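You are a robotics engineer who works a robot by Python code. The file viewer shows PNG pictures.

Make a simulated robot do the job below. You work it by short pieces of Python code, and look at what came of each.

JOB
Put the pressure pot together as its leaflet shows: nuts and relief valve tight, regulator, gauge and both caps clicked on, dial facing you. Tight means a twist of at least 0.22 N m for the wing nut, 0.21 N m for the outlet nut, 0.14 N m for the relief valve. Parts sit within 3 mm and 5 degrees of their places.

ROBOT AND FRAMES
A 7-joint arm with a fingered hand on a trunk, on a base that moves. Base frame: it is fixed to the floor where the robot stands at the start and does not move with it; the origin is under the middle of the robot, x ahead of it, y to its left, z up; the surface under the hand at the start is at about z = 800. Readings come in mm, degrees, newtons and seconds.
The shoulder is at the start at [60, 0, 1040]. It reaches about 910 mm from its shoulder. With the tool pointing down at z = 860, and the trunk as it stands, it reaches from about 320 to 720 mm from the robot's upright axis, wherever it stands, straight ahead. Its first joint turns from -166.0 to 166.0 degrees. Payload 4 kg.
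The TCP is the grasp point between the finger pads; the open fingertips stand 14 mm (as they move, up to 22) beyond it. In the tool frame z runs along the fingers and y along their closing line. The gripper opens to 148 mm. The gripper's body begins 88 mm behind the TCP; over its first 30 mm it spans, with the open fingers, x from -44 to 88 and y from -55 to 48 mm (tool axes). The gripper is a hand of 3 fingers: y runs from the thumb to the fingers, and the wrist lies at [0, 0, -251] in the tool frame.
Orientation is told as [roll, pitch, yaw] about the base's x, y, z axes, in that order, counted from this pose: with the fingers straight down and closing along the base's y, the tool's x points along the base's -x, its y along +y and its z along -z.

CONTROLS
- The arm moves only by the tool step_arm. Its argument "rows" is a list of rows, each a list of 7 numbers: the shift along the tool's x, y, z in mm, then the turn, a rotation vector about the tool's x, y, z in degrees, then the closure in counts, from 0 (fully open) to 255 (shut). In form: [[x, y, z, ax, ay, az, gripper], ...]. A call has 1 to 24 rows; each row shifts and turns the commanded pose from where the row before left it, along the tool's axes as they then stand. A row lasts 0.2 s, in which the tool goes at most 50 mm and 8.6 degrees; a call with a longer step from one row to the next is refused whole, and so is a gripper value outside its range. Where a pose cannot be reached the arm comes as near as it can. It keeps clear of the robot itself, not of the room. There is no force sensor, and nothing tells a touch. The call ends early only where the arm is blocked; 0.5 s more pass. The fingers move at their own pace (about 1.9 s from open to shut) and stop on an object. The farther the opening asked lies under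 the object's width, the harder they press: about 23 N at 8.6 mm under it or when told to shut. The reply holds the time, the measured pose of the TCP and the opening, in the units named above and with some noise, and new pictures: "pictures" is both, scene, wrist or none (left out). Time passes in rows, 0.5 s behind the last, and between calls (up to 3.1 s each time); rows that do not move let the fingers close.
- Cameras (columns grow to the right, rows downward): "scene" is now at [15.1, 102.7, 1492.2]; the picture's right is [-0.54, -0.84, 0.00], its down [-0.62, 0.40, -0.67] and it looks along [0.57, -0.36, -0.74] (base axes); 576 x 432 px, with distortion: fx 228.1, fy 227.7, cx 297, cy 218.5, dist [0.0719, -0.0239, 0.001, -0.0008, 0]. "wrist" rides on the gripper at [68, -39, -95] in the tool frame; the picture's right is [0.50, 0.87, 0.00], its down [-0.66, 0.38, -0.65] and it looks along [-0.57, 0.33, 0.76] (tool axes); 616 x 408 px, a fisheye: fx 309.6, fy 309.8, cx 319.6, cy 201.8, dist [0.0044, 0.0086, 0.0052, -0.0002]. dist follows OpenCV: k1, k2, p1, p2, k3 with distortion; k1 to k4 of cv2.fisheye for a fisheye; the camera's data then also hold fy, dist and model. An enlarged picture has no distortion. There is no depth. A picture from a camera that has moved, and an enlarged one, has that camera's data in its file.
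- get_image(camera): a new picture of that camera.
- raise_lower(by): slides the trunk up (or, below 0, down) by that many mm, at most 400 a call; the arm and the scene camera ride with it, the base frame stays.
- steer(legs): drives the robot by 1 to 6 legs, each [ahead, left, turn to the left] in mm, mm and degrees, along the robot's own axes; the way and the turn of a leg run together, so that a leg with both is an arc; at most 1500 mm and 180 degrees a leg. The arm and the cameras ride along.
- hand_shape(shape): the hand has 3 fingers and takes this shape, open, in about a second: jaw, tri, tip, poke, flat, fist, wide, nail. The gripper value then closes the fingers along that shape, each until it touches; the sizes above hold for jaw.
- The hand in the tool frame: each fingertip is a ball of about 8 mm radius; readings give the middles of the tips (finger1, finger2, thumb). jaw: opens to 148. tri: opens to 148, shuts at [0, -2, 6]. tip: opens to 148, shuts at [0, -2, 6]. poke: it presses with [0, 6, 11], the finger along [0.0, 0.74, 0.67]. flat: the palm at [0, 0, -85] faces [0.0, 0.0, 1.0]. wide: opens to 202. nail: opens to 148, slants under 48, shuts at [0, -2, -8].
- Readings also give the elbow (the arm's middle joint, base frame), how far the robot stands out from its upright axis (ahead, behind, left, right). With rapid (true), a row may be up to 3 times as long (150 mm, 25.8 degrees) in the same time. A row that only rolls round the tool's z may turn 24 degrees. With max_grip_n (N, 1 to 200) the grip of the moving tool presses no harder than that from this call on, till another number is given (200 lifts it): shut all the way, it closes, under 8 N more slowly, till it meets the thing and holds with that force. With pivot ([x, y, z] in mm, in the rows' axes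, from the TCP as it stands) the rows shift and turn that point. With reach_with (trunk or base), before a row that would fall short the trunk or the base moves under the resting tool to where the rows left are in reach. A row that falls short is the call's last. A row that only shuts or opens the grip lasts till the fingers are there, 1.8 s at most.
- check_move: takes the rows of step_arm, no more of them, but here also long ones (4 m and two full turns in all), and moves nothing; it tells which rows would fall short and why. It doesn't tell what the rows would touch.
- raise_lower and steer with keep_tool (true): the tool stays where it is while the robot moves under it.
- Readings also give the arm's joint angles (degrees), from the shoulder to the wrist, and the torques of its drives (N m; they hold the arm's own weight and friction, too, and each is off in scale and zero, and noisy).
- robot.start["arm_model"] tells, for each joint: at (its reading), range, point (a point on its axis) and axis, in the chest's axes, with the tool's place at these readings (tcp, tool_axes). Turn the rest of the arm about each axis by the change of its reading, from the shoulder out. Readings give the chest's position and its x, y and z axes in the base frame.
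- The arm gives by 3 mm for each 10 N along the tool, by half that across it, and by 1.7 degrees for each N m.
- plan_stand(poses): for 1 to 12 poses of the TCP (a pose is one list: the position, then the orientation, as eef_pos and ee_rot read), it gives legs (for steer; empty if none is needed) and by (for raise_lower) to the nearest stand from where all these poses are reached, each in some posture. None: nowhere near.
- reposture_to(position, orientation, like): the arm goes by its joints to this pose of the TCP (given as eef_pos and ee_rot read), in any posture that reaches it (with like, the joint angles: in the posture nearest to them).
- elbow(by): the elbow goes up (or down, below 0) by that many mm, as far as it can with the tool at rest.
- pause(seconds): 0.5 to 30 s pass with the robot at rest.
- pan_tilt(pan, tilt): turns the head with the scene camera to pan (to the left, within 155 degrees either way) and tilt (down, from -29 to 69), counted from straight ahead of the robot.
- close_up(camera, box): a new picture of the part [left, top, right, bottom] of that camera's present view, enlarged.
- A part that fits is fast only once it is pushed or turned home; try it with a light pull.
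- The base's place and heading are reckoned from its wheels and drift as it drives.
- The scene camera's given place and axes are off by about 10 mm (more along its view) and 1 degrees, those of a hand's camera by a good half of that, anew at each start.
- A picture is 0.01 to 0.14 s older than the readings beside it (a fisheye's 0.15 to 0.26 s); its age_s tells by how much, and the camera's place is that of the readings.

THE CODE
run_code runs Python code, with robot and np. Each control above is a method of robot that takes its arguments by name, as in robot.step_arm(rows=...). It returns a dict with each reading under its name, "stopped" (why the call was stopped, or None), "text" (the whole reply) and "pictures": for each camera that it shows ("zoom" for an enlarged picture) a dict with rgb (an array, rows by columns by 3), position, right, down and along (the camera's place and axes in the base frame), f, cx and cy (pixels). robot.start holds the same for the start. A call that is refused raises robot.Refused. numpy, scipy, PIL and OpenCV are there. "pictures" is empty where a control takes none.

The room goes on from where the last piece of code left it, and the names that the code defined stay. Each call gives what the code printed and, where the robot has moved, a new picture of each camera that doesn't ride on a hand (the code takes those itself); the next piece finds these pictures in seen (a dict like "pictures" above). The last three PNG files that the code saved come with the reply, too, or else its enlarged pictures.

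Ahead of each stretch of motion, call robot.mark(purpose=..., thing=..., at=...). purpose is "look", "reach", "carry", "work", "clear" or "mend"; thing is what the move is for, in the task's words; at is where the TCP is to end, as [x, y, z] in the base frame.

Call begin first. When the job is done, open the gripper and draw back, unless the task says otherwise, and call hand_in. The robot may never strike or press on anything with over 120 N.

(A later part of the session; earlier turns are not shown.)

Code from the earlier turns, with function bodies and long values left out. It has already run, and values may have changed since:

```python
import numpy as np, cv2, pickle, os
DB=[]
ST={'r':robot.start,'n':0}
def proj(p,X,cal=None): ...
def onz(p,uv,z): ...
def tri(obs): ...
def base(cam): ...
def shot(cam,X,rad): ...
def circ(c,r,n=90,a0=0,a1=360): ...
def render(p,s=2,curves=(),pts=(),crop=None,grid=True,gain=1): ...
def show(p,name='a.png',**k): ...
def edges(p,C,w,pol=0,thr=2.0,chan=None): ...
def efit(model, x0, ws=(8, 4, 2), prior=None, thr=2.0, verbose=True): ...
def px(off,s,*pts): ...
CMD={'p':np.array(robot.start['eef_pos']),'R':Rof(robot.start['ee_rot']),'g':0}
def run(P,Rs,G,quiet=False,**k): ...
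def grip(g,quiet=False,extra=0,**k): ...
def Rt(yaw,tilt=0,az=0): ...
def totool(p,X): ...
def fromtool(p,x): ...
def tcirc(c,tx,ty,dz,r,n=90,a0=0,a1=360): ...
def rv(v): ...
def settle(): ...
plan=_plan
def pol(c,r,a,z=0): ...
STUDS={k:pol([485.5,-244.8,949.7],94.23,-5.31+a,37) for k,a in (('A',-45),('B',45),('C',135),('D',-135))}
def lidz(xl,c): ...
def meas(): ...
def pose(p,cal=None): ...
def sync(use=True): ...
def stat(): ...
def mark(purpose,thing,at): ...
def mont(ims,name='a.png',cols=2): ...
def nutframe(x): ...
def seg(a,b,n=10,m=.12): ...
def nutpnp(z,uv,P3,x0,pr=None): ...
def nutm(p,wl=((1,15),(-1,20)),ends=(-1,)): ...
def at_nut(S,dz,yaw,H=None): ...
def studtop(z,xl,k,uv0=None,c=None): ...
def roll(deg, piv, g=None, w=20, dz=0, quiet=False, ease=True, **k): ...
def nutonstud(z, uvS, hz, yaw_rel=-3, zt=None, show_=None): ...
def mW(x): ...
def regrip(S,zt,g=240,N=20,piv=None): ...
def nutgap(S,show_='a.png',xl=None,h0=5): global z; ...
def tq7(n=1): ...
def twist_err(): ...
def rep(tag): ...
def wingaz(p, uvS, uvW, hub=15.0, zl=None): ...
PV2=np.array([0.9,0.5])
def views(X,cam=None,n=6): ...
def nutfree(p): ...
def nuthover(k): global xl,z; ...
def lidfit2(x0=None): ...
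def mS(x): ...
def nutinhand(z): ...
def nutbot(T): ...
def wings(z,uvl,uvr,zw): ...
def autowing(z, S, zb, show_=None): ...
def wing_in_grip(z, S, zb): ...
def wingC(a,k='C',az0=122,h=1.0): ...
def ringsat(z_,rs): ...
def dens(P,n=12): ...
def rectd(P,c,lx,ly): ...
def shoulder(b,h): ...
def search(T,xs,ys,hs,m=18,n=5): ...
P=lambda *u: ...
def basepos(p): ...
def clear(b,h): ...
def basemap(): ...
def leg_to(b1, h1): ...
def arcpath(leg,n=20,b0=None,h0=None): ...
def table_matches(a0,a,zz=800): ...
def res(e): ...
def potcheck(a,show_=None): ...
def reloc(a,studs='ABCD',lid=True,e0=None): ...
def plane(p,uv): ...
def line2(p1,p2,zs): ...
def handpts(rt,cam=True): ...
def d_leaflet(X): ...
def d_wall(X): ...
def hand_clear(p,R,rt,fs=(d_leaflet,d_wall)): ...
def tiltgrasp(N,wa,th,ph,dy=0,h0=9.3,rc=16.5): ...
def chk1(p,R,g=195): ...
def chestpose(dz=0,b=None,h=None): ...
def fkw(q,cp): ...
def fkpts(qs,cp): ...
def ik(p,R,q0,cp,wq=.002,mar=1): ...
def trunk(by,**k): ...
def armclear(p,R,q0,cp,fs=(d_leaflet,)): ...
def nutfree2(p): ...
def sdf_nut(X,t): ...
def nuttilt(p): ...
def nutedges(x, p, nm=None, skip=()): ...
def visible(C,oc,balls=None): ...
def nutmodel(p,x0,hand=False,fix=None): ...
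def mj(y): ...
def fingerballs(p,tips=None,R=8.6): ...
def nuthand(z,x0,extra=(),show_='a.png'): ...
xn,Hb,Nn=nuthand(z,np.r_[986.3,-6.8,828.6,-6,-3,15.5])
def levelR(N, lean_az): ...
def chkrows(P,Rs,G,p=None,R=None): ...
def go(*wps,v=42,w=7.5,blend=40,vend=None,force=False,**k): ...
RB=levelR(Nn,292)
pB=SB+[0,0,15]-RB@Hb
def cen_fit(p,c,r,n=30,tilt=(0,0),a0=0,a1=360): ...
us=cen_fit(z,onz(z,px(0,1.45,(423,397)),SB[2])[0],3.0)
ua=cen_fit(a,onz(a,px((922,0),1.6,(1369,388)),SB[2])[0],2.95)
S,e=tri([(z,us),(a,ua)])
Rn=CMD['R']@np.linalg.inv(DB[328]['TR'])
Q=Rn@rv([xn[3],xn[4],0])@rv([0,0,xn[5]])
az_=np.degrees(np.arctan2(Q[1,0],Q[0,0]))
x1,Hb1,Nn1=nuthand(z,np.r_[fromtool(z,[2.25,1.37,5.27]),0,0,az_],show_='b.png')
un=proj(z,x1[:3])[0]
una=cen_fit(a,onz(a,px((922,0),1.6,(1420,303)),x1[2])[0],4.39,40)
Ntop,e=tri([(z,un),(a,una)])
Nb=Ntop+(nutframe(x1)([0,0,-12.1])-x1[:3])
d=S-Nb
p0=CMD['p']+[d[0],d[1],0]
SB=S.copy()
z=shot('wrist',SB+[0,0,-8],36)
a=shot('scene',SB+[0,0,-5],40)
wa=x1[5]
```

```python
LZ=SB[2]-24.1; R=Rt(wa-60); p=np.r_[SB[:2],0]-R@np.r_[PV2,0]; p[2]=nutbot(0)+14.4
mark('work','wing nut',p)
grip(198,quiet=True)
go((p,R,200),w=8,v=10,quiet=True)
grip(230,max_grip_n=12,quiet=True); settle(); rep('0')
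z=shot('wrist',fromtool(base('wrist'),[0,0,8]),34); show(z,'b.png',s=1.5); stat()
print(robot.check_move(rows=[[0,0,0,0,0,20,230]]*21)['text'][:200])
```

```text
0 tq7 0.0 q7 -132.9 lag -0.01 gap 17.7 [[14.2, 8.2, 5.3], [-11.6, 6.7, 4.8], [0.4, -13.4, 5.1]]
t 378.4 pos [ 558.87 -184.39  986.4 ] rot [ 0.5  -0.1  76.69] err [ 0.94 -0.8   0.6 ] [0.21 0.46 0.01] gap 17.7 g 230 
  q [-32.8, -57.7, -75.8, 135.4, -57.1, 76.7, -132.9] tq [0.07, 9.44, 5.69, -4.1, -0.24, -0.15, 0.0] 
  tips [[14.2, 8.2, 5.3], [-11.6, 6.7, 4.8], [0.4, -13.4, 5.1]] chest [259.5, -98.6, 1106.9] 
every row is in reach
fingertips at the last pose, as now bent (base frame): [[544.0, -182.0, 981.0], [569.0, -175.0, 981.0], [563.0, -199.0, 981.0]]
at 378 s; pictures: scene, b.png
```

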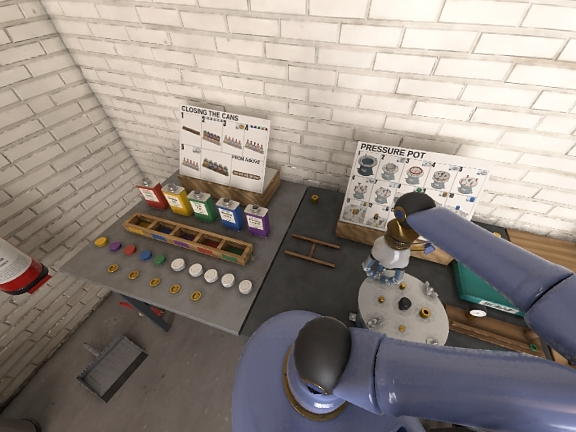

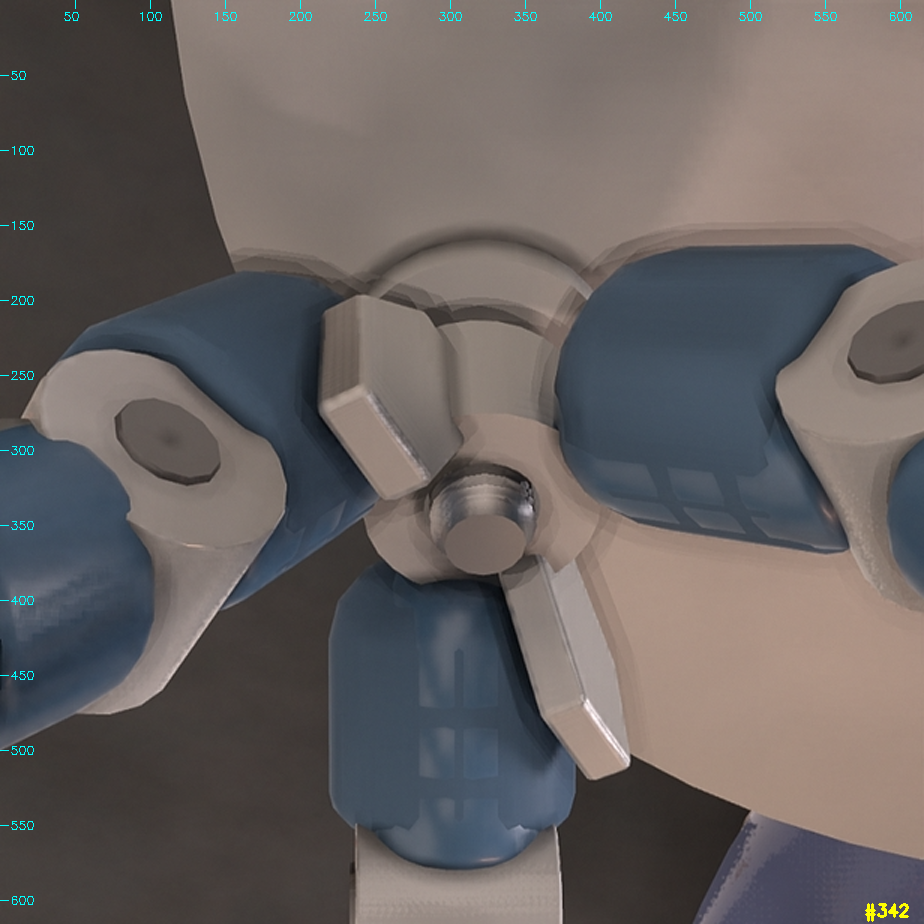

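```python
run([CMD['p']+[0,0,-1.8]],[CMD['R']],[230],quiet=True)
roll(360,PV2,w=23,dz=0.3,quiet=True); TURN=360; rep(TURN); stat()
go((CMD['p']+[0,0,.8],None,160),v=3,quiet=True); grip(160,quiet=True); settle()
z=shot('wrist',fromtool(base('wrist'),[0,0,8]),28)
x,rel=autowing(z,SB,nutbot(TURN),'a.png'); print(ST['r']['elbow'])
```

```text
360 tq7 0.01 q7 167.9 lag 0.09 gap 17.7 [[14.2, 8.2, 5.3], [-12.3, 6.9, 3.5], [0.4, -13.4, 5.1]]
t 382.9 pos [ 558.66 -182.69  984.2 ] rot [-0.1   0.   76.59] err [0.73 0.89 0.5 ] [-0.02 -0.1  -0.09] gap 17.7 g 230 
  q [-30.7, -0.8, -102.4, 136.0, -1.0, 43.7, 167.9] tq [0.58, 2.36, 0.1, -5.72, -0.01, 0.0, 0.01] 
  tips [[14.2, 8.2, 5.3], [-12.3, 6.9, 3.5], [0.4, -13.4, 5.1]] chest [259.5, -98.5, 1107.2] 
wing rel -57.6 axis [ 556.65 -185.66] protrusion 5.02 score 43 tool [ 2.32  0.76 -2.67]
[335.7, -73.6, 1444.5]
at 385 s; pictures: scene, a.png
```

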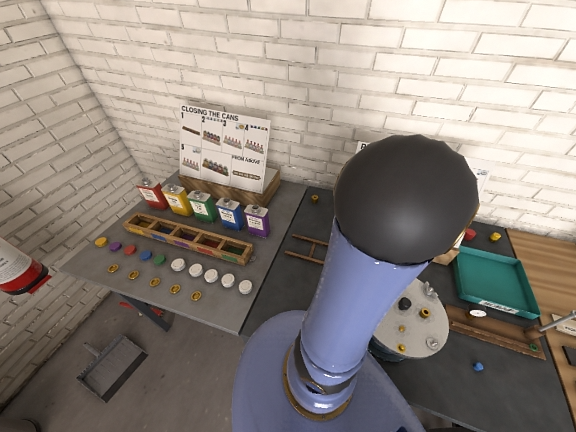

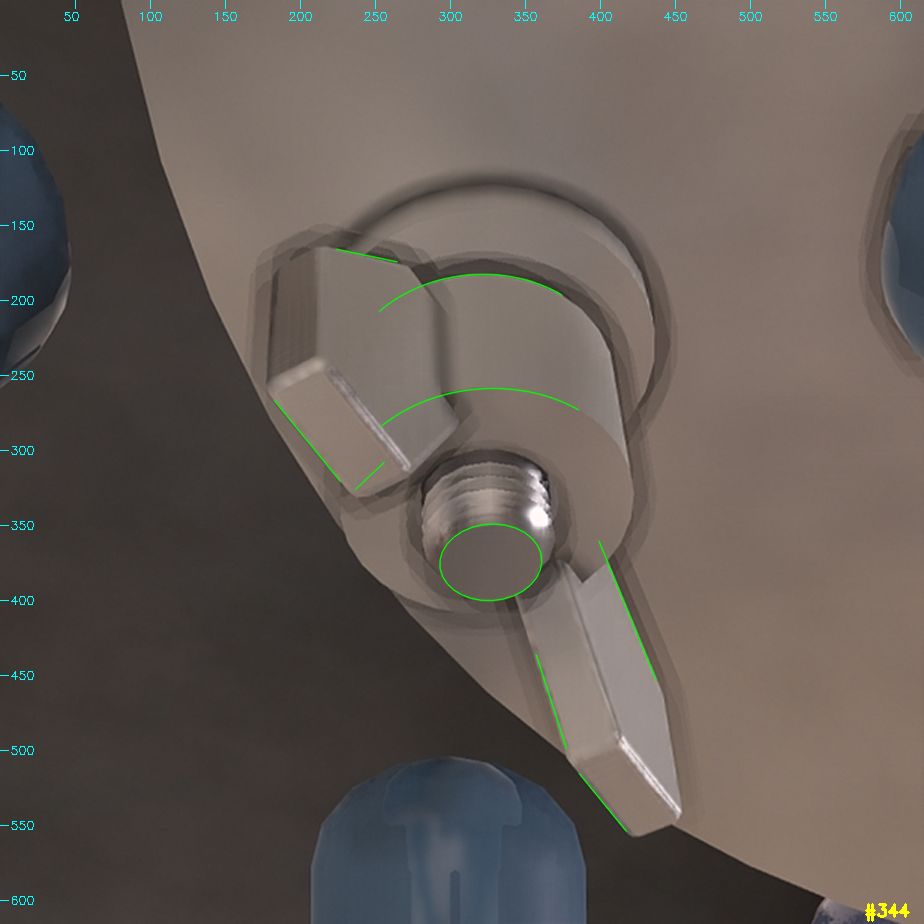

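```python
def canroll(deg):
    n=int(np.ceil(abs(deg)/20)); t=robot.check_move(rows=[[0,0,0,0,0,deg/n,CMD['g']]]*n)['text'].split('\n')[0]
    assert t.startswith('every row'),t
def stroke(S,back,fwd,g=226,N=12):
    global TURN
    canroll(-back); roll(-back,PV2,w=23.5,quiet=True)
    regrip(S,nutbot(TURN)+14.4,g=g,N=N,piv=PV2)
    canroll(fwd); roll(fwd,PV2,w=23.5,dz=1.25*fwd/360,quiet=True); TURN+=fwd; rep(TURN); print('   q',ST['r']['joint angles'],'err',np.round(meas()[0]-CMD['p'],1))
SB[:2]=[557.0,-184.9]
stroke(SB,360,360); grip(160,quiet=True)
stroke(SB,360,360); grip(160,quiet=True); settle()
z=shot('wrist',fromtool(base('wrist'),[0,0,8]),28)
x,rel=autowing(z,SB,nutbot(TURN),'a.png')
```

```text
720 tq7 0.04 q7 169.1 lag 0.29 gap 19.5 [[13.1, 7.2, 4.6], [-10.1, 6.6, 4.0], [0.4, -13.9, 4.6]]
   q [-30.9, -1.5, -102.2, 136.1, -2.0, 43.6, 169.1] err [1.  0.7 0.3]
1080 tq7 -0.04 q7 169.4 lag 0.29 gap 18.1 [[14.1, 9.2, 6.0], [-10.9, 6.8, 4.8], [0.0, -15.3, 5.0]]
   q [-36.0, -2.0, -107.3, 136.0, -2.3, 43.6, 169.4] err [ 0.3  1.5 -0.3]
wing rel -55.8 axis [ 556.32 -185.73] protrusion 7.55 score 37 tool [ 1.86  0.97 -5.71]
at 409 s; pictures: scene, a.png
```

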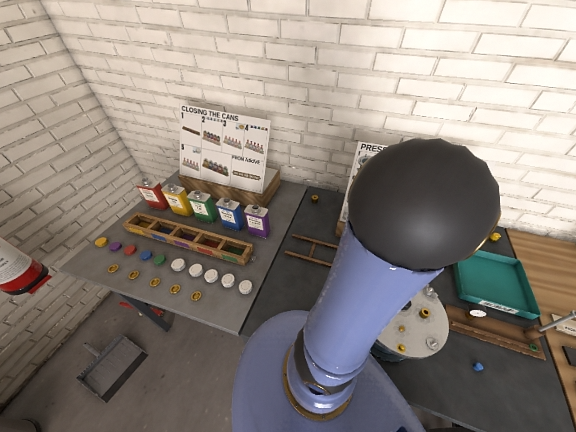

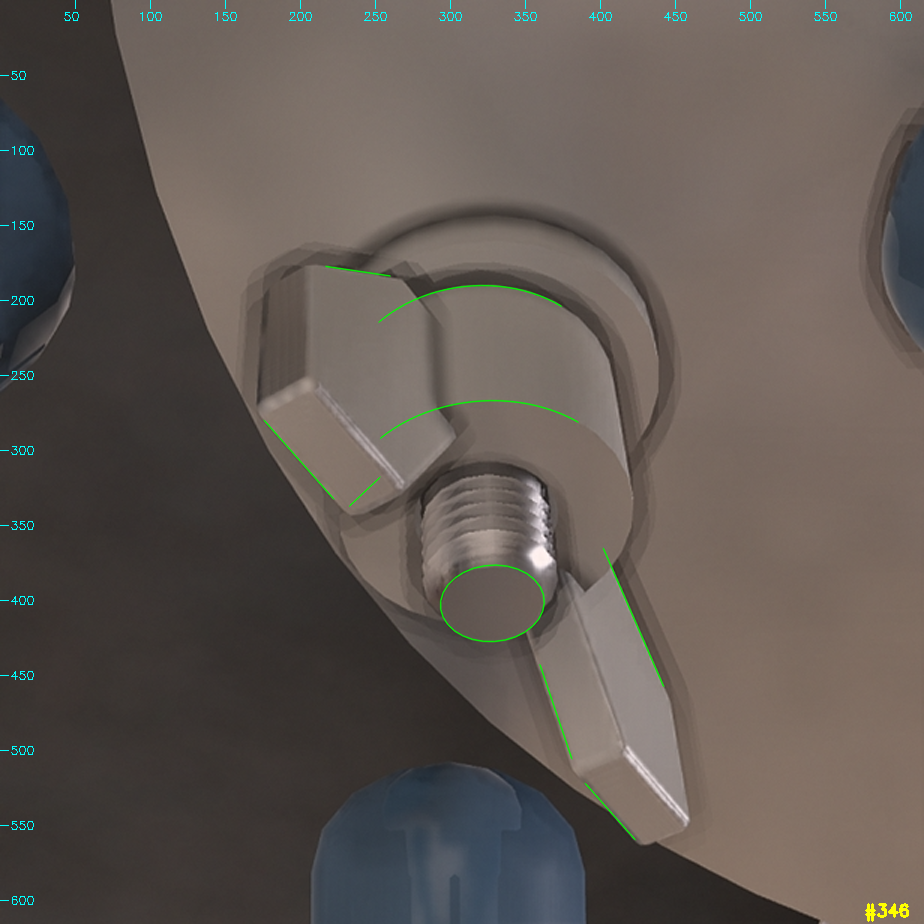

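```python
SB[:2]=[556.8,-185.1]
stroke(SB,360,300,g=230,N=14)
def tighten(maxdeg,stop=.36,piv=None):
    global TURN
    done=0
    while done<maxdeg-1 and tq7()<stop:
        st=min(20 if tq7()<.12 else 12,maxdeg-done)
        roll(st,PV2 if piv is None else piv,w=20,quiet=True); TURN+=st; done+=st; rep(TURN)
    return tq7()>=stop
ok=tighten(60); print(ok)
if not ok:
    grip(160,quiet=True); settle()
    z=shot('wrist',fromtool(base('wrist'),[0,0,8]),28); x,rel=autowing(z,SB,nutbot(TURN),'a.png')
```

```text
1380 tq7 0.06 q7 109.3 lag 0.29 gap 18.2 [[12.9, 8.3, 4.8], [-11.0, 7.5, 3.4], [0.3, -14.6, 3.6]]
   q [-36.6, -1.5, -107.9, 136.5, -2.2, 43.1, 109.3] err [ 0.4  0.7 -0. ]
1400 tq7 0.04 q7 129.6 lag 0.19 gap 18.2 [[12.9, 8.3, 4.8], [-11.0, 7.5, 3.4], [0.3, -14.6, 3.6]]
1420 tq7 0.04 q7 150.1 lag 0.29 gap 18.2 [[12.9, 8.3, 4.8], [-11.8, 6.2, 3.4], [0.3, -14.6, 3.6]]
1440 tq7 -0.01 q7 170.1 lag 0.09 gap 18.2 [[12.9, 8.3, 4.8], [-11.1, 7.3, 4.4], [0.3, -14.6, 3.6]]
False
wing rel -55.2 axis [ 555.88 -184.8 ] protrusion 9.15 score 37 tool [ 0.83  1.47 -5.88]
at 422 s; pictures: scene, a.png
```

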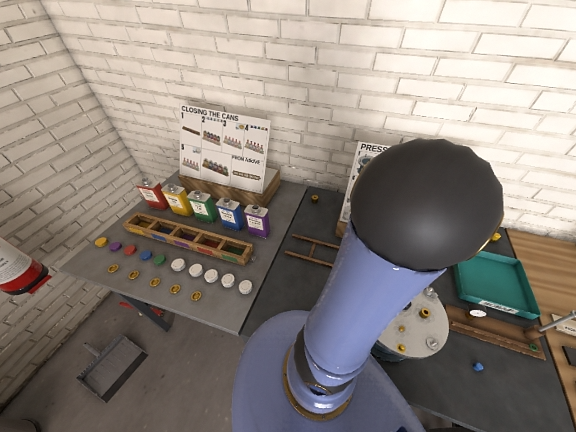

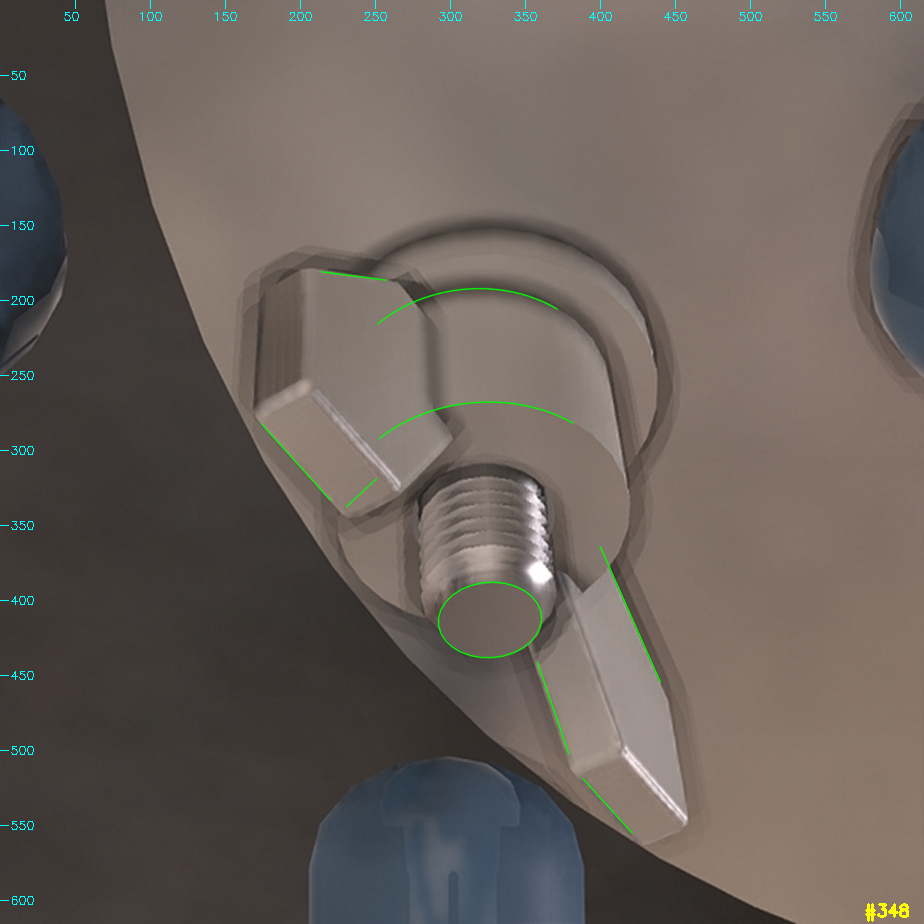

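```python
SB[:2]=[556.5,-184.9]; TURN=1435
canroll(-184); roll(-184,PV2,w=23.5,quiet=True)
regrip(SB,nutbot(TURN)+14.4,g=232,N=16,piv=PV2); rep(TURN)
ok=tighten(180,stop=.40); print(ok); settle(); rep('rest')
z=shot('wrist',fromtool(base('wrist'),[0,0,8]),34); show(z,'a.png',s=1.5); stat()
```

```text
1435 tq7 0.0 q7 -9.4 lag -0.01 gap 18.0 [[13.7, 8.0, 4.8], [-11.6, 5.5, 3.9], [-0.3, -14.0, 5.1]]
1455 tq7 -0.02 q7 8.0 lag -0.21 gap 17.5 [[13.7, 8.0, 4.8], [-10.4, 7.5, 3.9], [-0.3, -14.0, 5.1]]
1475 tq7 0.09 q7 26.5 lag -0.21 gap 18.0 [[13.6, 8.3, 4.6], [-10.4, 7.5, 3.9], [-0.3, -14.0, 5.1]]
1495 tq7 0.08 q7 46.0 lag -0.21 gap 17.1 [[13.6, 8.3, 4.6], [-9.9, 7.0, 3.9], [-0.3, -14.0, 5.1]]
1515 tq7 0.18 q7 65.2 lag -0.41 gap 16.9 [[15.1, 7.4, 4.5], [-9.9, 7.0, 3.9], [-0.3, -14.0, 5.1]]
1527 tq7 0.19 q7 77.4 lag -0.21 gap 17.6 [[16.5, 8.1, 6.1], [-8.5, 5.8, 2.2], [-0.1, -13.7, 4.2]]
1539 tq7 0.3 q7 89.0 lag -0.61 gap 18.1 [[17.9, 5.8, 6.4], [-8.1, 5.3, 3.0], [-0.1, -13.7, 4.2]]
1551 tq7 0.29 q7 101.2 lag -0.31 gap 16.8 [[18.7, 4.9, 5.8], [-7.5, 6.4, 2.9], [-0.7, -12.3, 3.8]]
1563 tq7 0.29 q7 112.5 lag -0.81 gap 16.9 [[19.0, 3.7, 6.5], [-8.2, 5.1, 2.0], [0.2, -11.0, 4.0]]
1575 tq7 0.28 q7 125.0 lag -0.51 gap 16.2 [[17.9, 4.3, 6.0], [-8.1, 4.4, 2.7], [0.2, -11.0, 4.0]]
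1587 tq7 0.51 q7 136.5 lag -1.01 gap 16.3 [[19.8, 3.7, 6.0], [-6.8, 4.6, 2.5], [0.2, -11.0, 4.0]]
True
rest tq7 0.51 q7 136.4 lag -1.11 gap 16.3 [[19.0, 3.6, 6.1], [-6.8, 4.6, 2.5], [0.2, -11.0, 4.0]]
t 434.5 pos [ 555.83 -177.9   980.2 ] rot [  0.3    0.2  109.79] err [-0.85  5.99 -0.62] [-0.29  0.22  1.11] gap 16.3 g 232 
  q [-36.4, -1.2, -107.2, 136.9, -2.0, 42.9, 136.4] tq [3.65, 3.89, -3.61, -11.67, -1.45, -3.01, 0.51] 
  tips [[19.0, 3.6, 6.1], [-6.8, 4.6, 2.5], [0.2, -11.0, 4.0]] chest [259.5, -96.7, 1107.0]
at 434 s; pictures: scene, a.png
```

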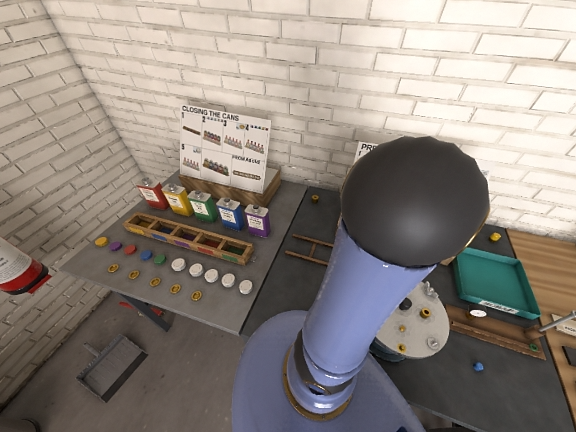

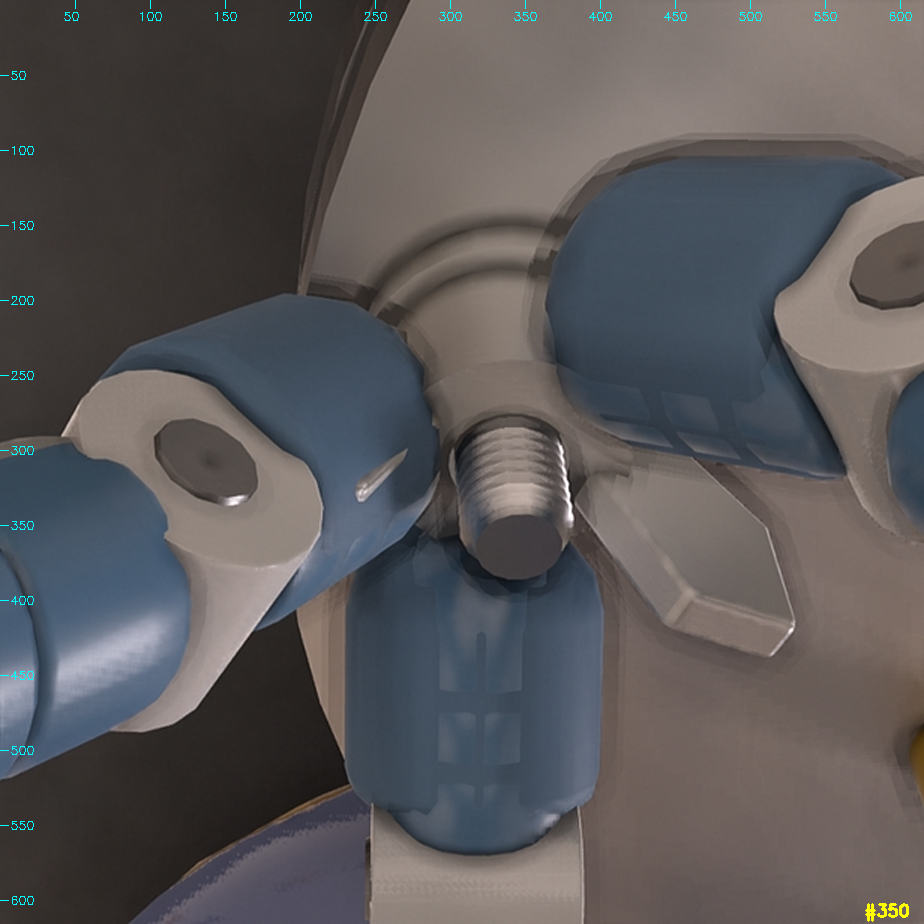

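```python
mark('clear','wing nut',CMD['p']+[0,0,60])
roll(-36,PV2,w=16,g=[230,215,190,170],quiet=True); settle(); stat()
z=shot('wrist',fromtool(base('wrist'),[0,0,8]),28)
x,rel=autowing(z,SB,nutbot(1550)); print('B az',x[3]%180)
xl=lidfit2(np.r_[484,-244.5,963.4,0,0]); print([round(float(lidz(xl,STUDS[k])),2) for k in 'ABCD'])
a=shot('scene',[486,-245,965],135); show(a,'a.png',s=2.5); show(base('wrist'),'b.png',s=2.5,curves=[tcirc(xl[:3],xl[3],xl[4],0,110.19)])
```

```text
t 436.2 pos [ 556.36 -183.5   980.9 ] rot [  0.1   -0.1  144.69] err [0.31 0.47 0.08] [-0.02  0.14  0.01] gap 49.9 g 170 
  q [-37.9, -1.6, -109.4, 136.4, -2.2, 43.2, 100.9] tq [0.13, 3.05, 0.06, -5.35, -0.02, -0.03, -0.03] 
  tips [[29.2, 15.9, 6.3], [-27.8, 16.6, 6.1], [-0.1, -31.6, 6.2]] chest [258.6, -98.5, 1107.8] 
wing rel -56.0 axis [ 556.63 -184.97] protrusion 9.17 score 40 tool [ 1.05  0.48 -6.51]
B az 28.699529063386475
fit [ 483.55 -244.09  963.05   -0.1    -0.19] n 199 of 360 med 0.17 px in 0.94
[963.38, 963.19, 962.74, 962.93]
at 436 s; pictures: scene, a.png, b.png
```

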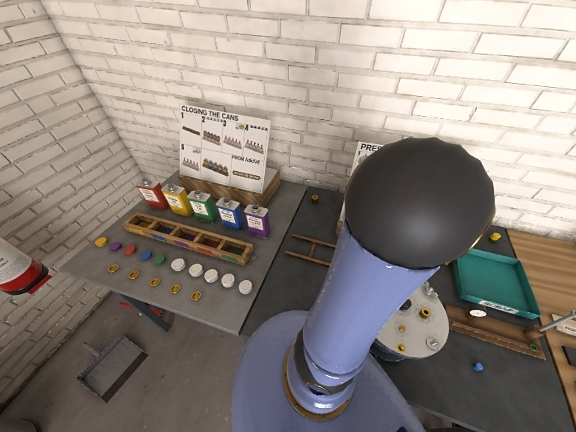

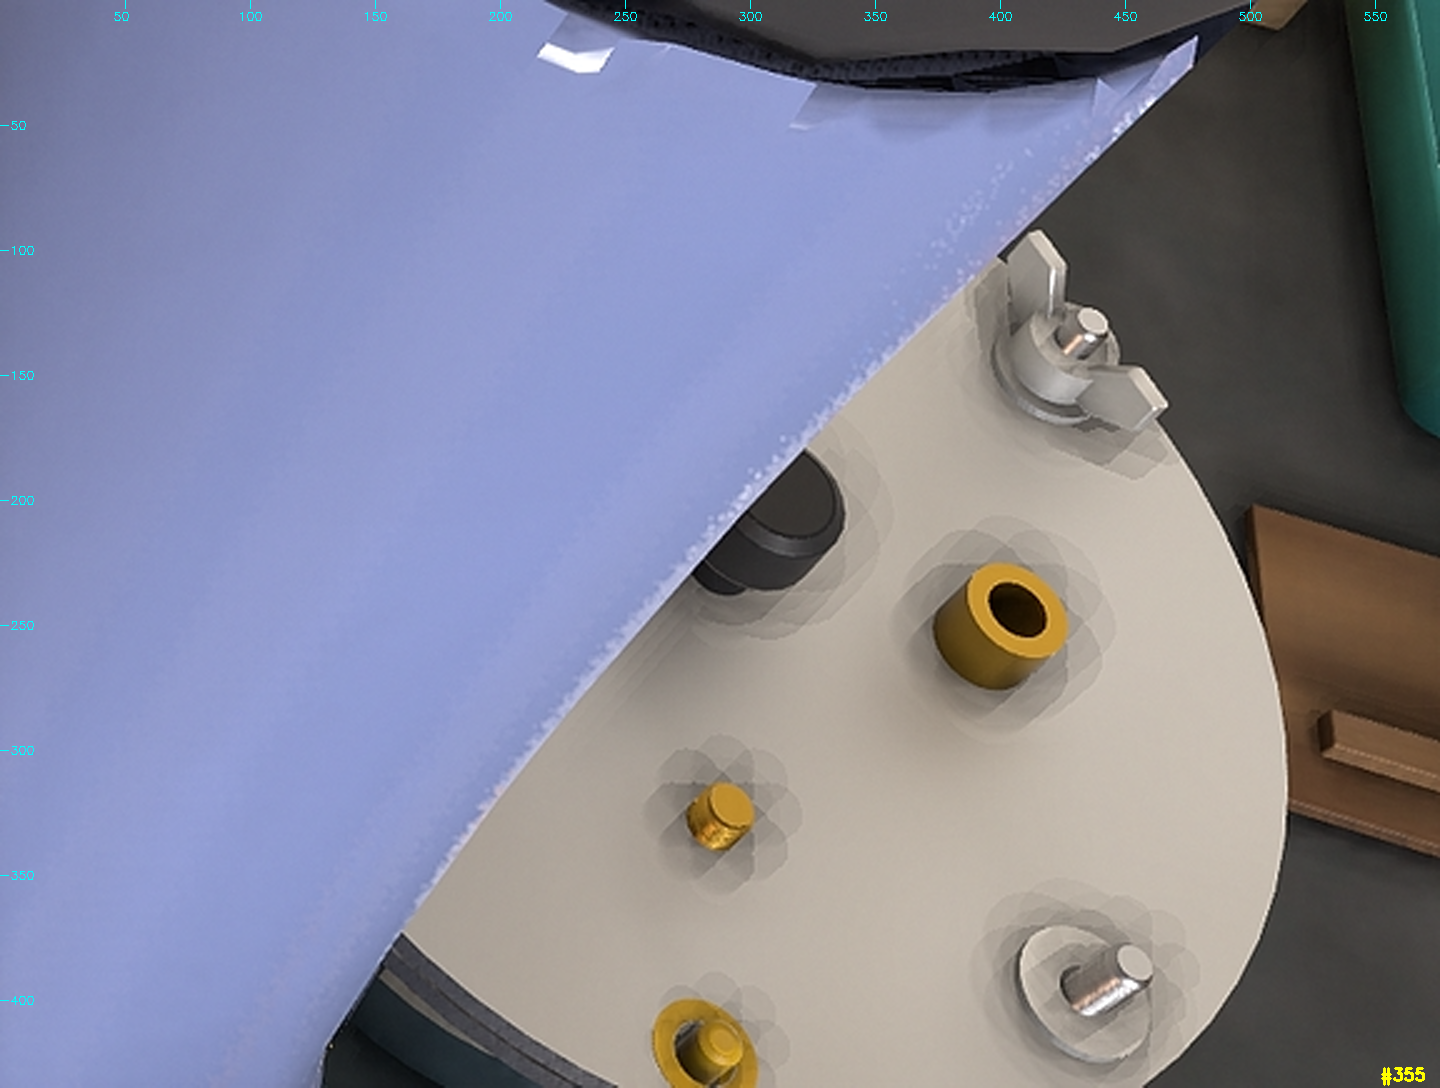

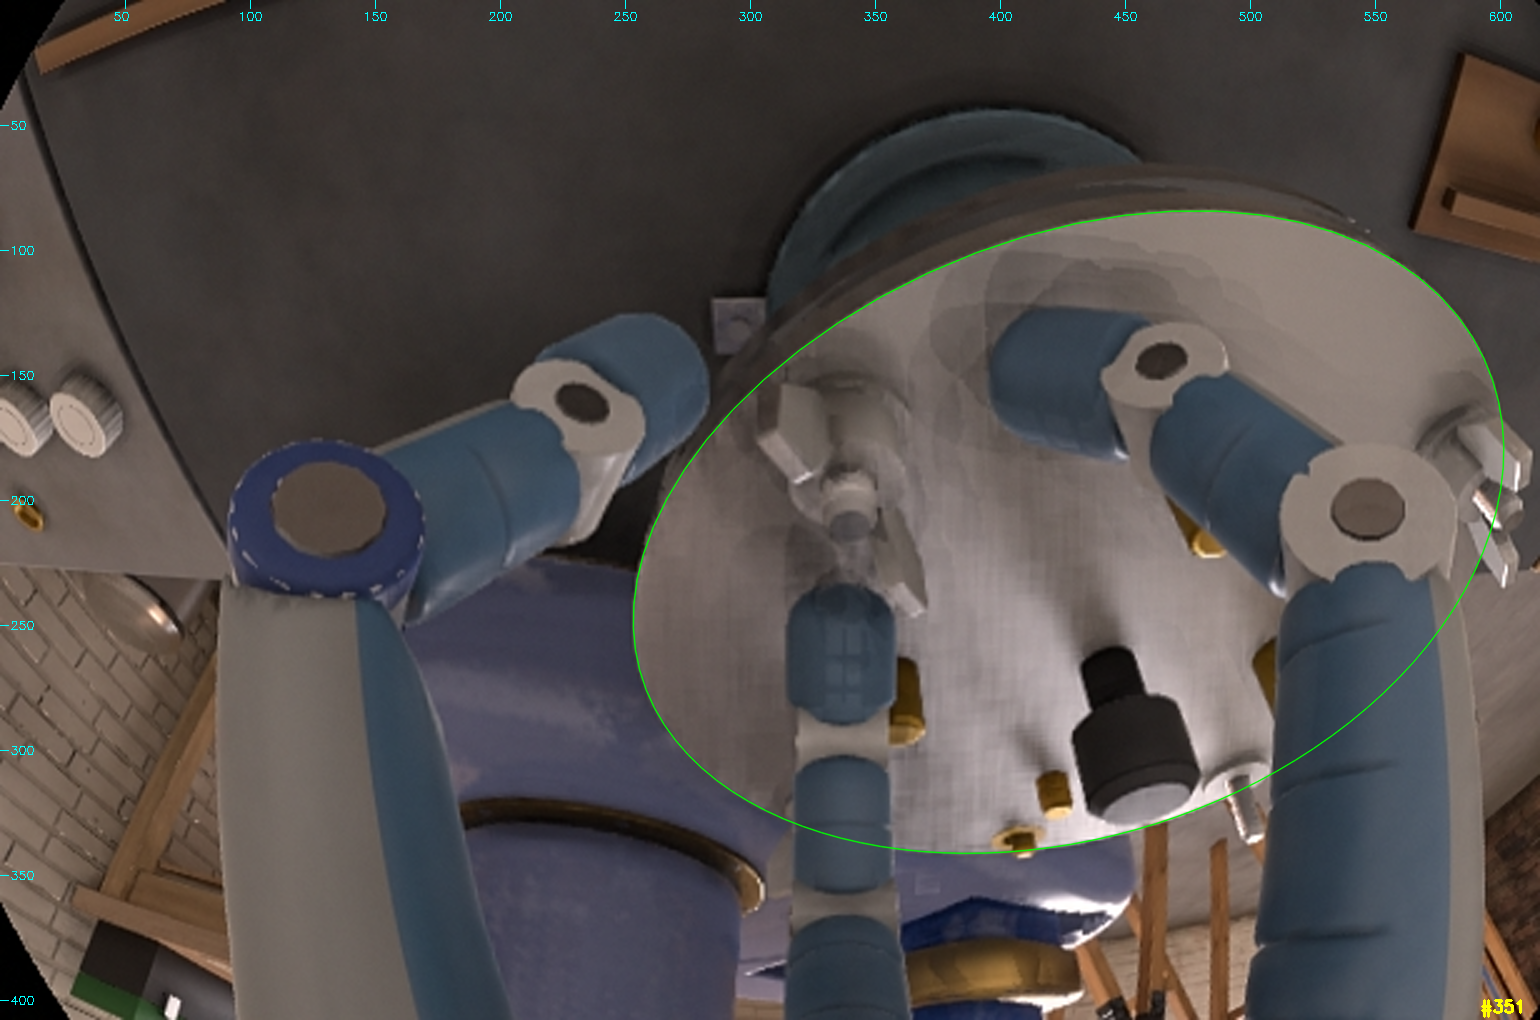

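```python
ON=np.array([1008.4,67.0,800.4])
def cylgrasp(c,hc,yaw,th,ph):
    R=Rt(yaw,th,ph); return np.array([c[0],c[1],c[2]+hc])-R@np.array([0,0,6.]),R
for th in (10,13,16,19):
    p,R=cylgrasp(ON,15,-50,th,10)
    wps=[([557,-183,1025],Rt(150),165),([720,-50,1000],Rt(215,5,10),160),(p+[-50,-8,55],Rt(300,th,10),150),(p+[-3,0,34],R,150),(p,R,150)]
    P_,Rs_,G_=plan(wps,w=8.3); print(th,np.round(np.min([hand_clear(a_,b_,38) for a_,b_ in zip(P_,Rs_)],0)),len(P_),chkrows(P_,Rs_,G_)[:200])
```

```text
10 [ 5. 45.  1.] 23 would fall short: row 22, 23 (row 22: joint 2, 3 at its end (1 is at the shoulder); short by 24.0 mm and 1.0 degrees; no clear posture reaches the last pose from here; it does with the base 100.0 mm a
13 [ 6. 46. -0.] 23 would fall short: row 23 (row 23: joint 2, 3 at its end (1 is at the shoulder); short by 3.0 mm and 0.0 degrees; another posture of the arm reaches the last pose; with reach_with the robot looks for a
16 [ 4. 48. -2.] 24 every row is in reach
19 [ 5. 49. -4.] 24 every row is in reach
at 436 s; pictures: scene
```

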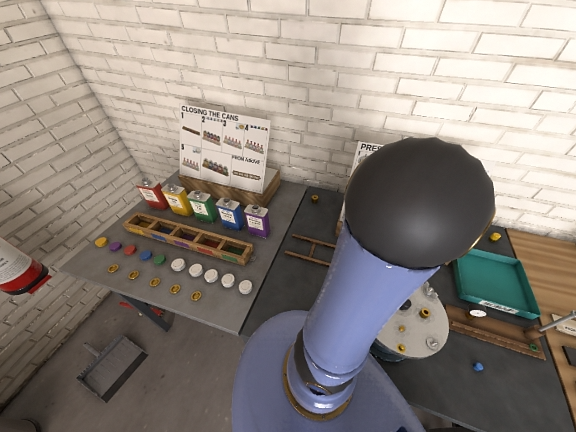

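```python
p,R=cylgrasp(ON,16.5,-50,16,10)
wps=[([557,-183,1025],Rt(150),168),([680,10,1020],Rt(210,4,10),168),(p+[-90,0,85],Rt(290,16,10),168),(p+[-5,0,40],R,168)]
P_,Rs_,G_=plan(wps,w=8.3); print(np.round(np.min([hand_clear(a_,b_,34) for a_,b_ in zip(P_,Rs_)],0)),len(P_))
assert min(hand_clear(a_,b_,34)[0] for a_,b_ in zip(P_,Rs_))>25
mark('reach','outlet nut',p)
go(*wps,w=8.3,vend=6); settle(); sync()
z=shot('wrist',ON+[0,0,14],40)
c=np.r_[ON[:2],828.2]; show(z,'a.png',s=1.5,curves=[circ(c,15.2),circ(c,5.5),circ(ON,15.2)],gain=1.3)
a=shot('scene',[486,-245,965],135); show(a,'b.png',s=2.5)
```

```text
[51. 57. 40.] 23
t 441.2 pos [1003.31   68.43  862.1 ] rot [ 14.    -7.4  -50.91] err [ 1.54  1.71 -0.57] [0.44 0.29 0.06] gap 50.9 g 168 
  q [-127.1, -79.9, -120.3, 40.7, -64.8, 63.9, -10.8] tq [0.41, 22.19, 4.03, -3.76, -0.18, -0.26, -0.01] 
  tips [[29.2, 15.9, 6.3], [-29.3, 15.5, 6.5], [0.8, -32.8, 6.1]] chest [258.7, -98.6, 1107.8]
at 442 s; pictures: scene, a.png, b.png
```

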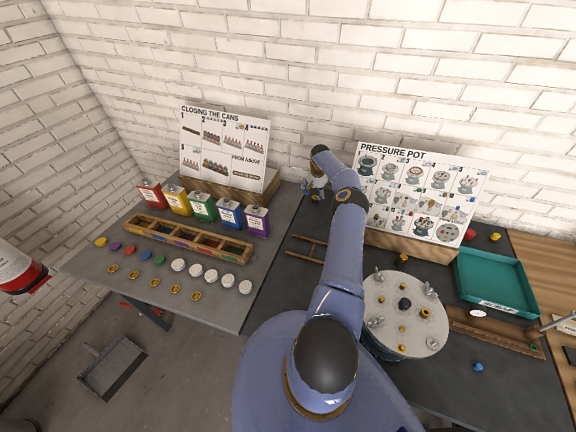

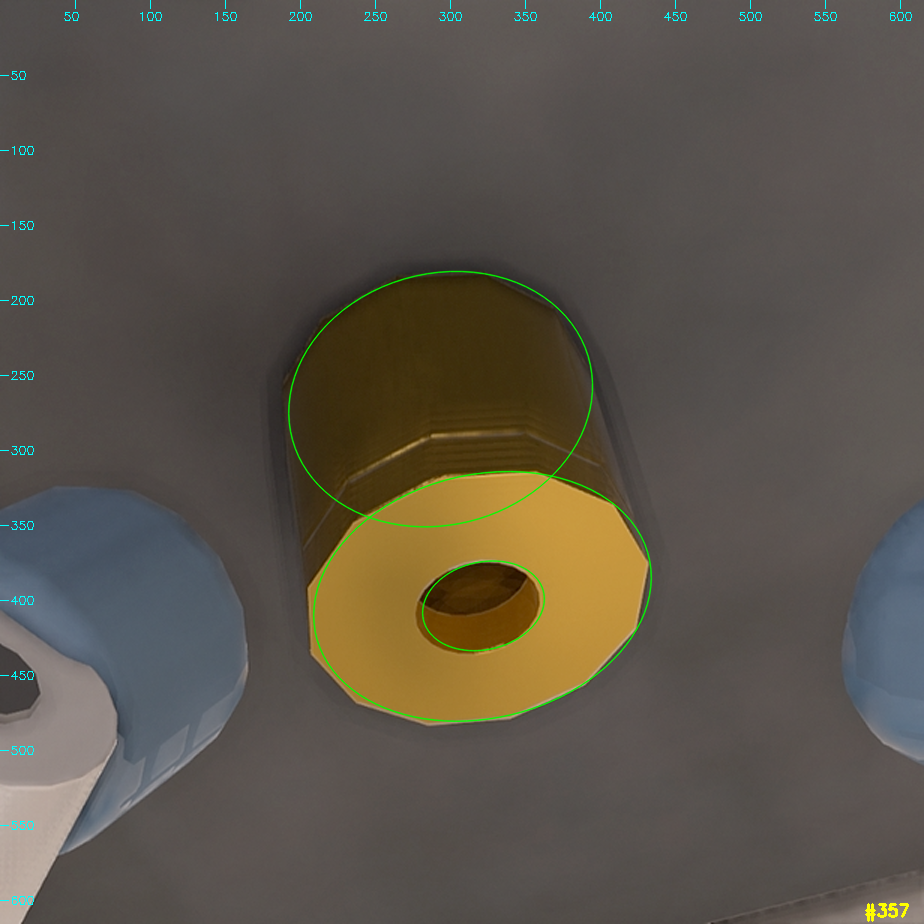

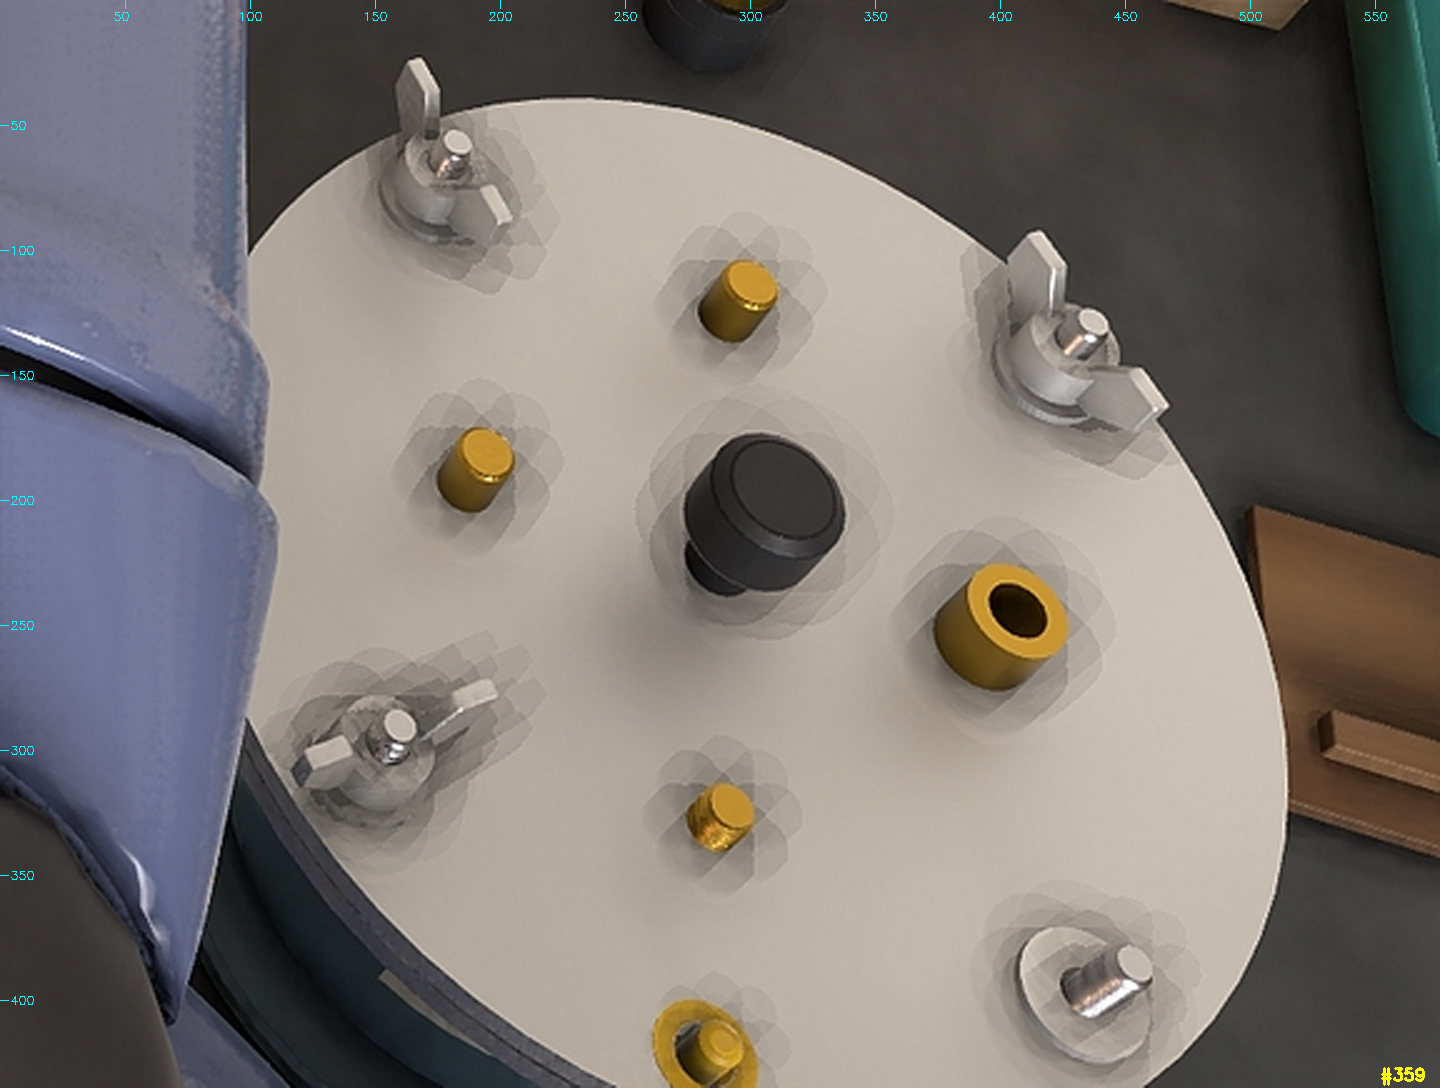

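```python
def wingsall(a,az0,keys=None):
    out={}
    for k in (keys or az0):
        m=wingC(a,k,h=1.7); best=None
        for d in ((0,) if az0[k] is not None and False else np.arange(-90,90,6.)):
            x=np.r_[STUDS[k][:2],az0[k]+d]; sc=sum(np.sum(np.exp(-.5*(np.sum((proj(a,c)-e[0])*e[1],1)/1.2)**2)[e[2]]) for c in [q[1] for q in m(x)[1:]] for e in [edges(a,c,2.5,0,6.0)])
            if best is None or sc>best[0]: best=(sc,x)
        x=efit(m,best[1],ws=(3,2,1.5),verbose=False); out[k]=round(float(x[2]%180),1)
    return out
WA={'A':29.7,'B':28.7,'C':122.3}; print(wingsall(a,WA))
def polygon(c,R_,az,n,k=6,sides=None):
    V=np.array([pol(c,R_,az+360/n*i) for i in range(n+1)]); return [seg(V[i],V[i+1],k,.15) for i in (range(n) if sides is None else sides)]
def onm(x): return [(z,c_,0) for c_ in polygon(x[:3],x[3],x[4],12)]+[(z,circ(x[:3],x[5],40),0)]
v_=onz(z,px(0,1.5,(648,565)),828.2)[0]-c; t4=efit(onm,np.r_[c,15.5,np.degrees(np.arctan2(v_[1],v_[0])),5.5],ws=(6,3,2),prior=lambda x:[(x[2]-828.2)/.3])
ON=np.r_[t4[:2],800.4]; p,R=cylgrasp(ON,16.5,-50,16,10)
mark('reach','outlet nut',p)
go((p+[0,0,18],R,168),(p,R,172),v=14,vend=4,blend=8,quiet=True)
grip(218,max_grip_n=10); settle()
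z=shot('wrist',ON+[0,0,16],40); show(z,'a.png',s=1.5,curves=[circ(t4[:3],15.5),circ(t4[:3],5.5),circ(ON,15.5)],gain=1.3); stat()
```

```text
{'A': 29.5, 'B': 28.1, 'C': 122.5}
fit [1008.41   66.44  828.2    15.66   83.68    5.59] n 111 of 112 med 0.20 px in 0.95
t 444.1 pos [1007.82   67.35  822.4 ] rot [ 13.9   -7.9  -51.01] err [ 1.04  1.2  -0.27] [-0.01  0.05 -0.05] gap 31.3 g 218 
  q [-129.1, -84.6, -121.2, 36.3, -66.0, 61.5, -12.2] tq [0.21, 23.33, 4.17, -3.66, -0.14, -0.24, 0.0] 
  tips [[18.2, 10.4, 5.5], [-17.7, 11.4, 5.3], [-0.5, -20.8, 5.4]] chest [258.9, -98.5, 1107.8] 
t 444.6 pos [1007.82   67.35  822.6 ] rot [ 14.    -7.9  -51.01] err [ 1.04  1.2  -0.07] [ 0.05 -0.03 -0.04] gap 31.7 g 218 
  q [-129.1, -84.6, -121.2, 36.3, -66.0, 61.5, -12.2] tq [0.21, 22.76, 3.97, -3.82, -0.17, -0.26, 0.0] 
  tips [[18.2, 10.4, 5.5], [-17.7, 11.4, 5.3], [0.7, -21.4, 4.9]] chest [258.9, -98.5, 1107.8]
at 445 s; pictures: scene, a.png
```

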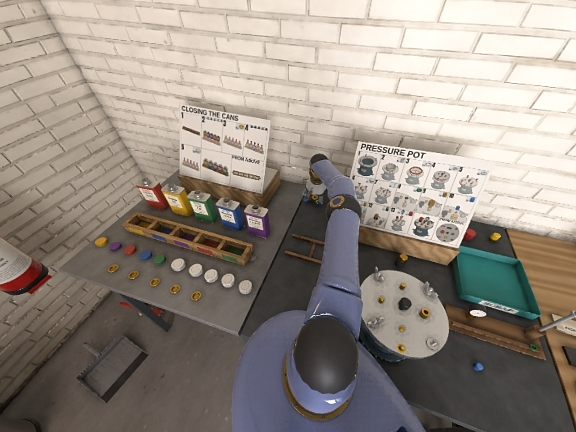

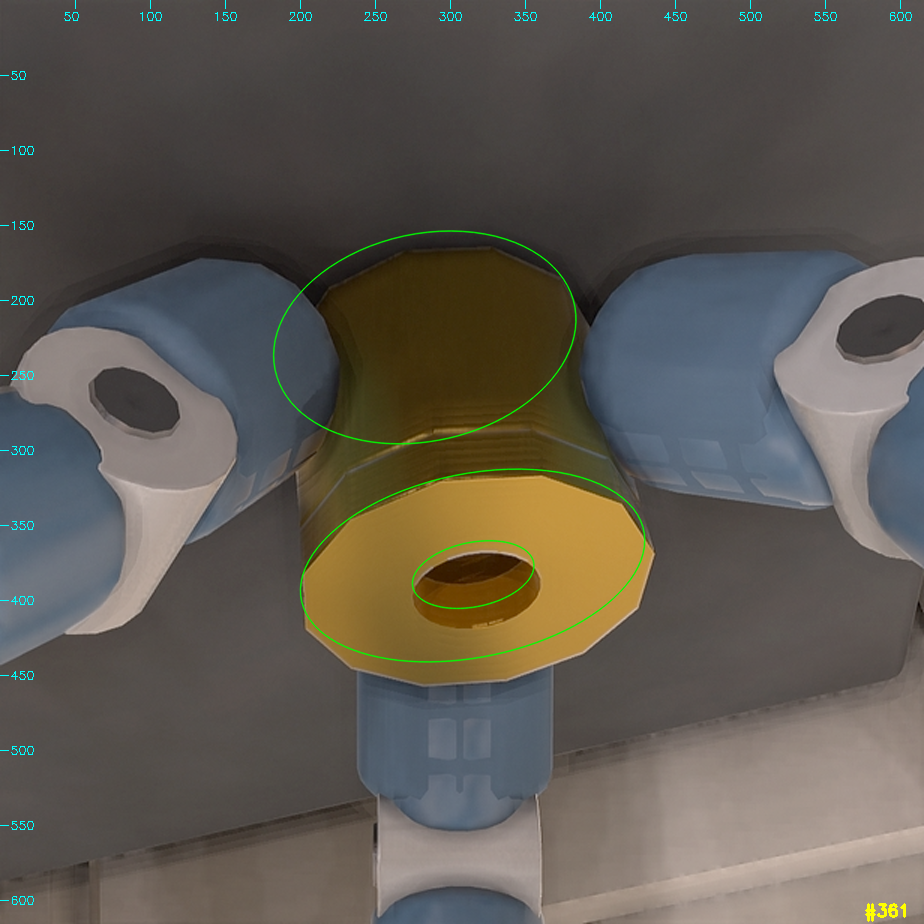

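```python
def onfit(z,x0,show_='a.png',sides=None):
    # x: top centre xyz, tilt x,y, azimuth of a corner
    def m(x):
        Q=rv([x[3],x[4],0]); f=lambda P:x[:3]+P@Q.T; o,_=pose(z); ac=np.degrees(np.arctan2(o[1]-x0[1],o[0]-x0[0])); k0=int(np.floor(((ac-x0[5])%360)/30))
        return [(z,f(c_),0) for c_ in polygon([0,0,0],15.66,x[5],12)]+[(z,f(circ([0,0,0],5.59,40)),0)]+[(z,f(c_),0) for c_ in polygon([0,0,-27.8],15.66,x[5],12,sides=[(k0+i)%12 for i in (-1,0,1)])]
    x=efit(m,x0,ws=(10,6,3,2),thr=1.2)
    Q=rv([x[3],x[4],0]); Hb=totool(z,x[:3]+Q@[0,0,-27.8]); Nn=(Q@[0,0,1.])@z['TR']; print('Hb',Hb,'N',Nn)
    if show_: show(z,show_,s=1.5,curves=[k[1] for k in m(x)],gain=1.5)
    return x,Hb,Nn
xo,Hb,Nn=onfit(z,np.r_[t4[:3]+[0,1,1.5],0,0,t4[4]])
PK=np.array([672,-150,800.4]); RK=levelR(Nn,185); pk=PK+[0,0,14]-RK@Hb
wps=[(p+[-12,0,35],R),([760,45,870],R),([690,-40,860],RK),(pk+[0,10,12],RK),(pk,RK)]
P_,Rs_,G_=plan(wps,blend=50); print(np.round(np.min([hand_clear(a_,b_,21) for a_,b_ in zip(P_,Rs_)],0)),len(P_),chkrows(P_,Rs_,G_))
```

```text
fit [1006.62   66.76  831.01    1.18   -4.36   84.34] n 125 of 130 med 0.22 px in 0.95
Hb [ 2.36 -2.45 19.2 ] N [-0.11  0.17 -0.98]
[55. 67. 16.] 14 every row is in reach
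at 445 s; pictures: scene, a.png
```

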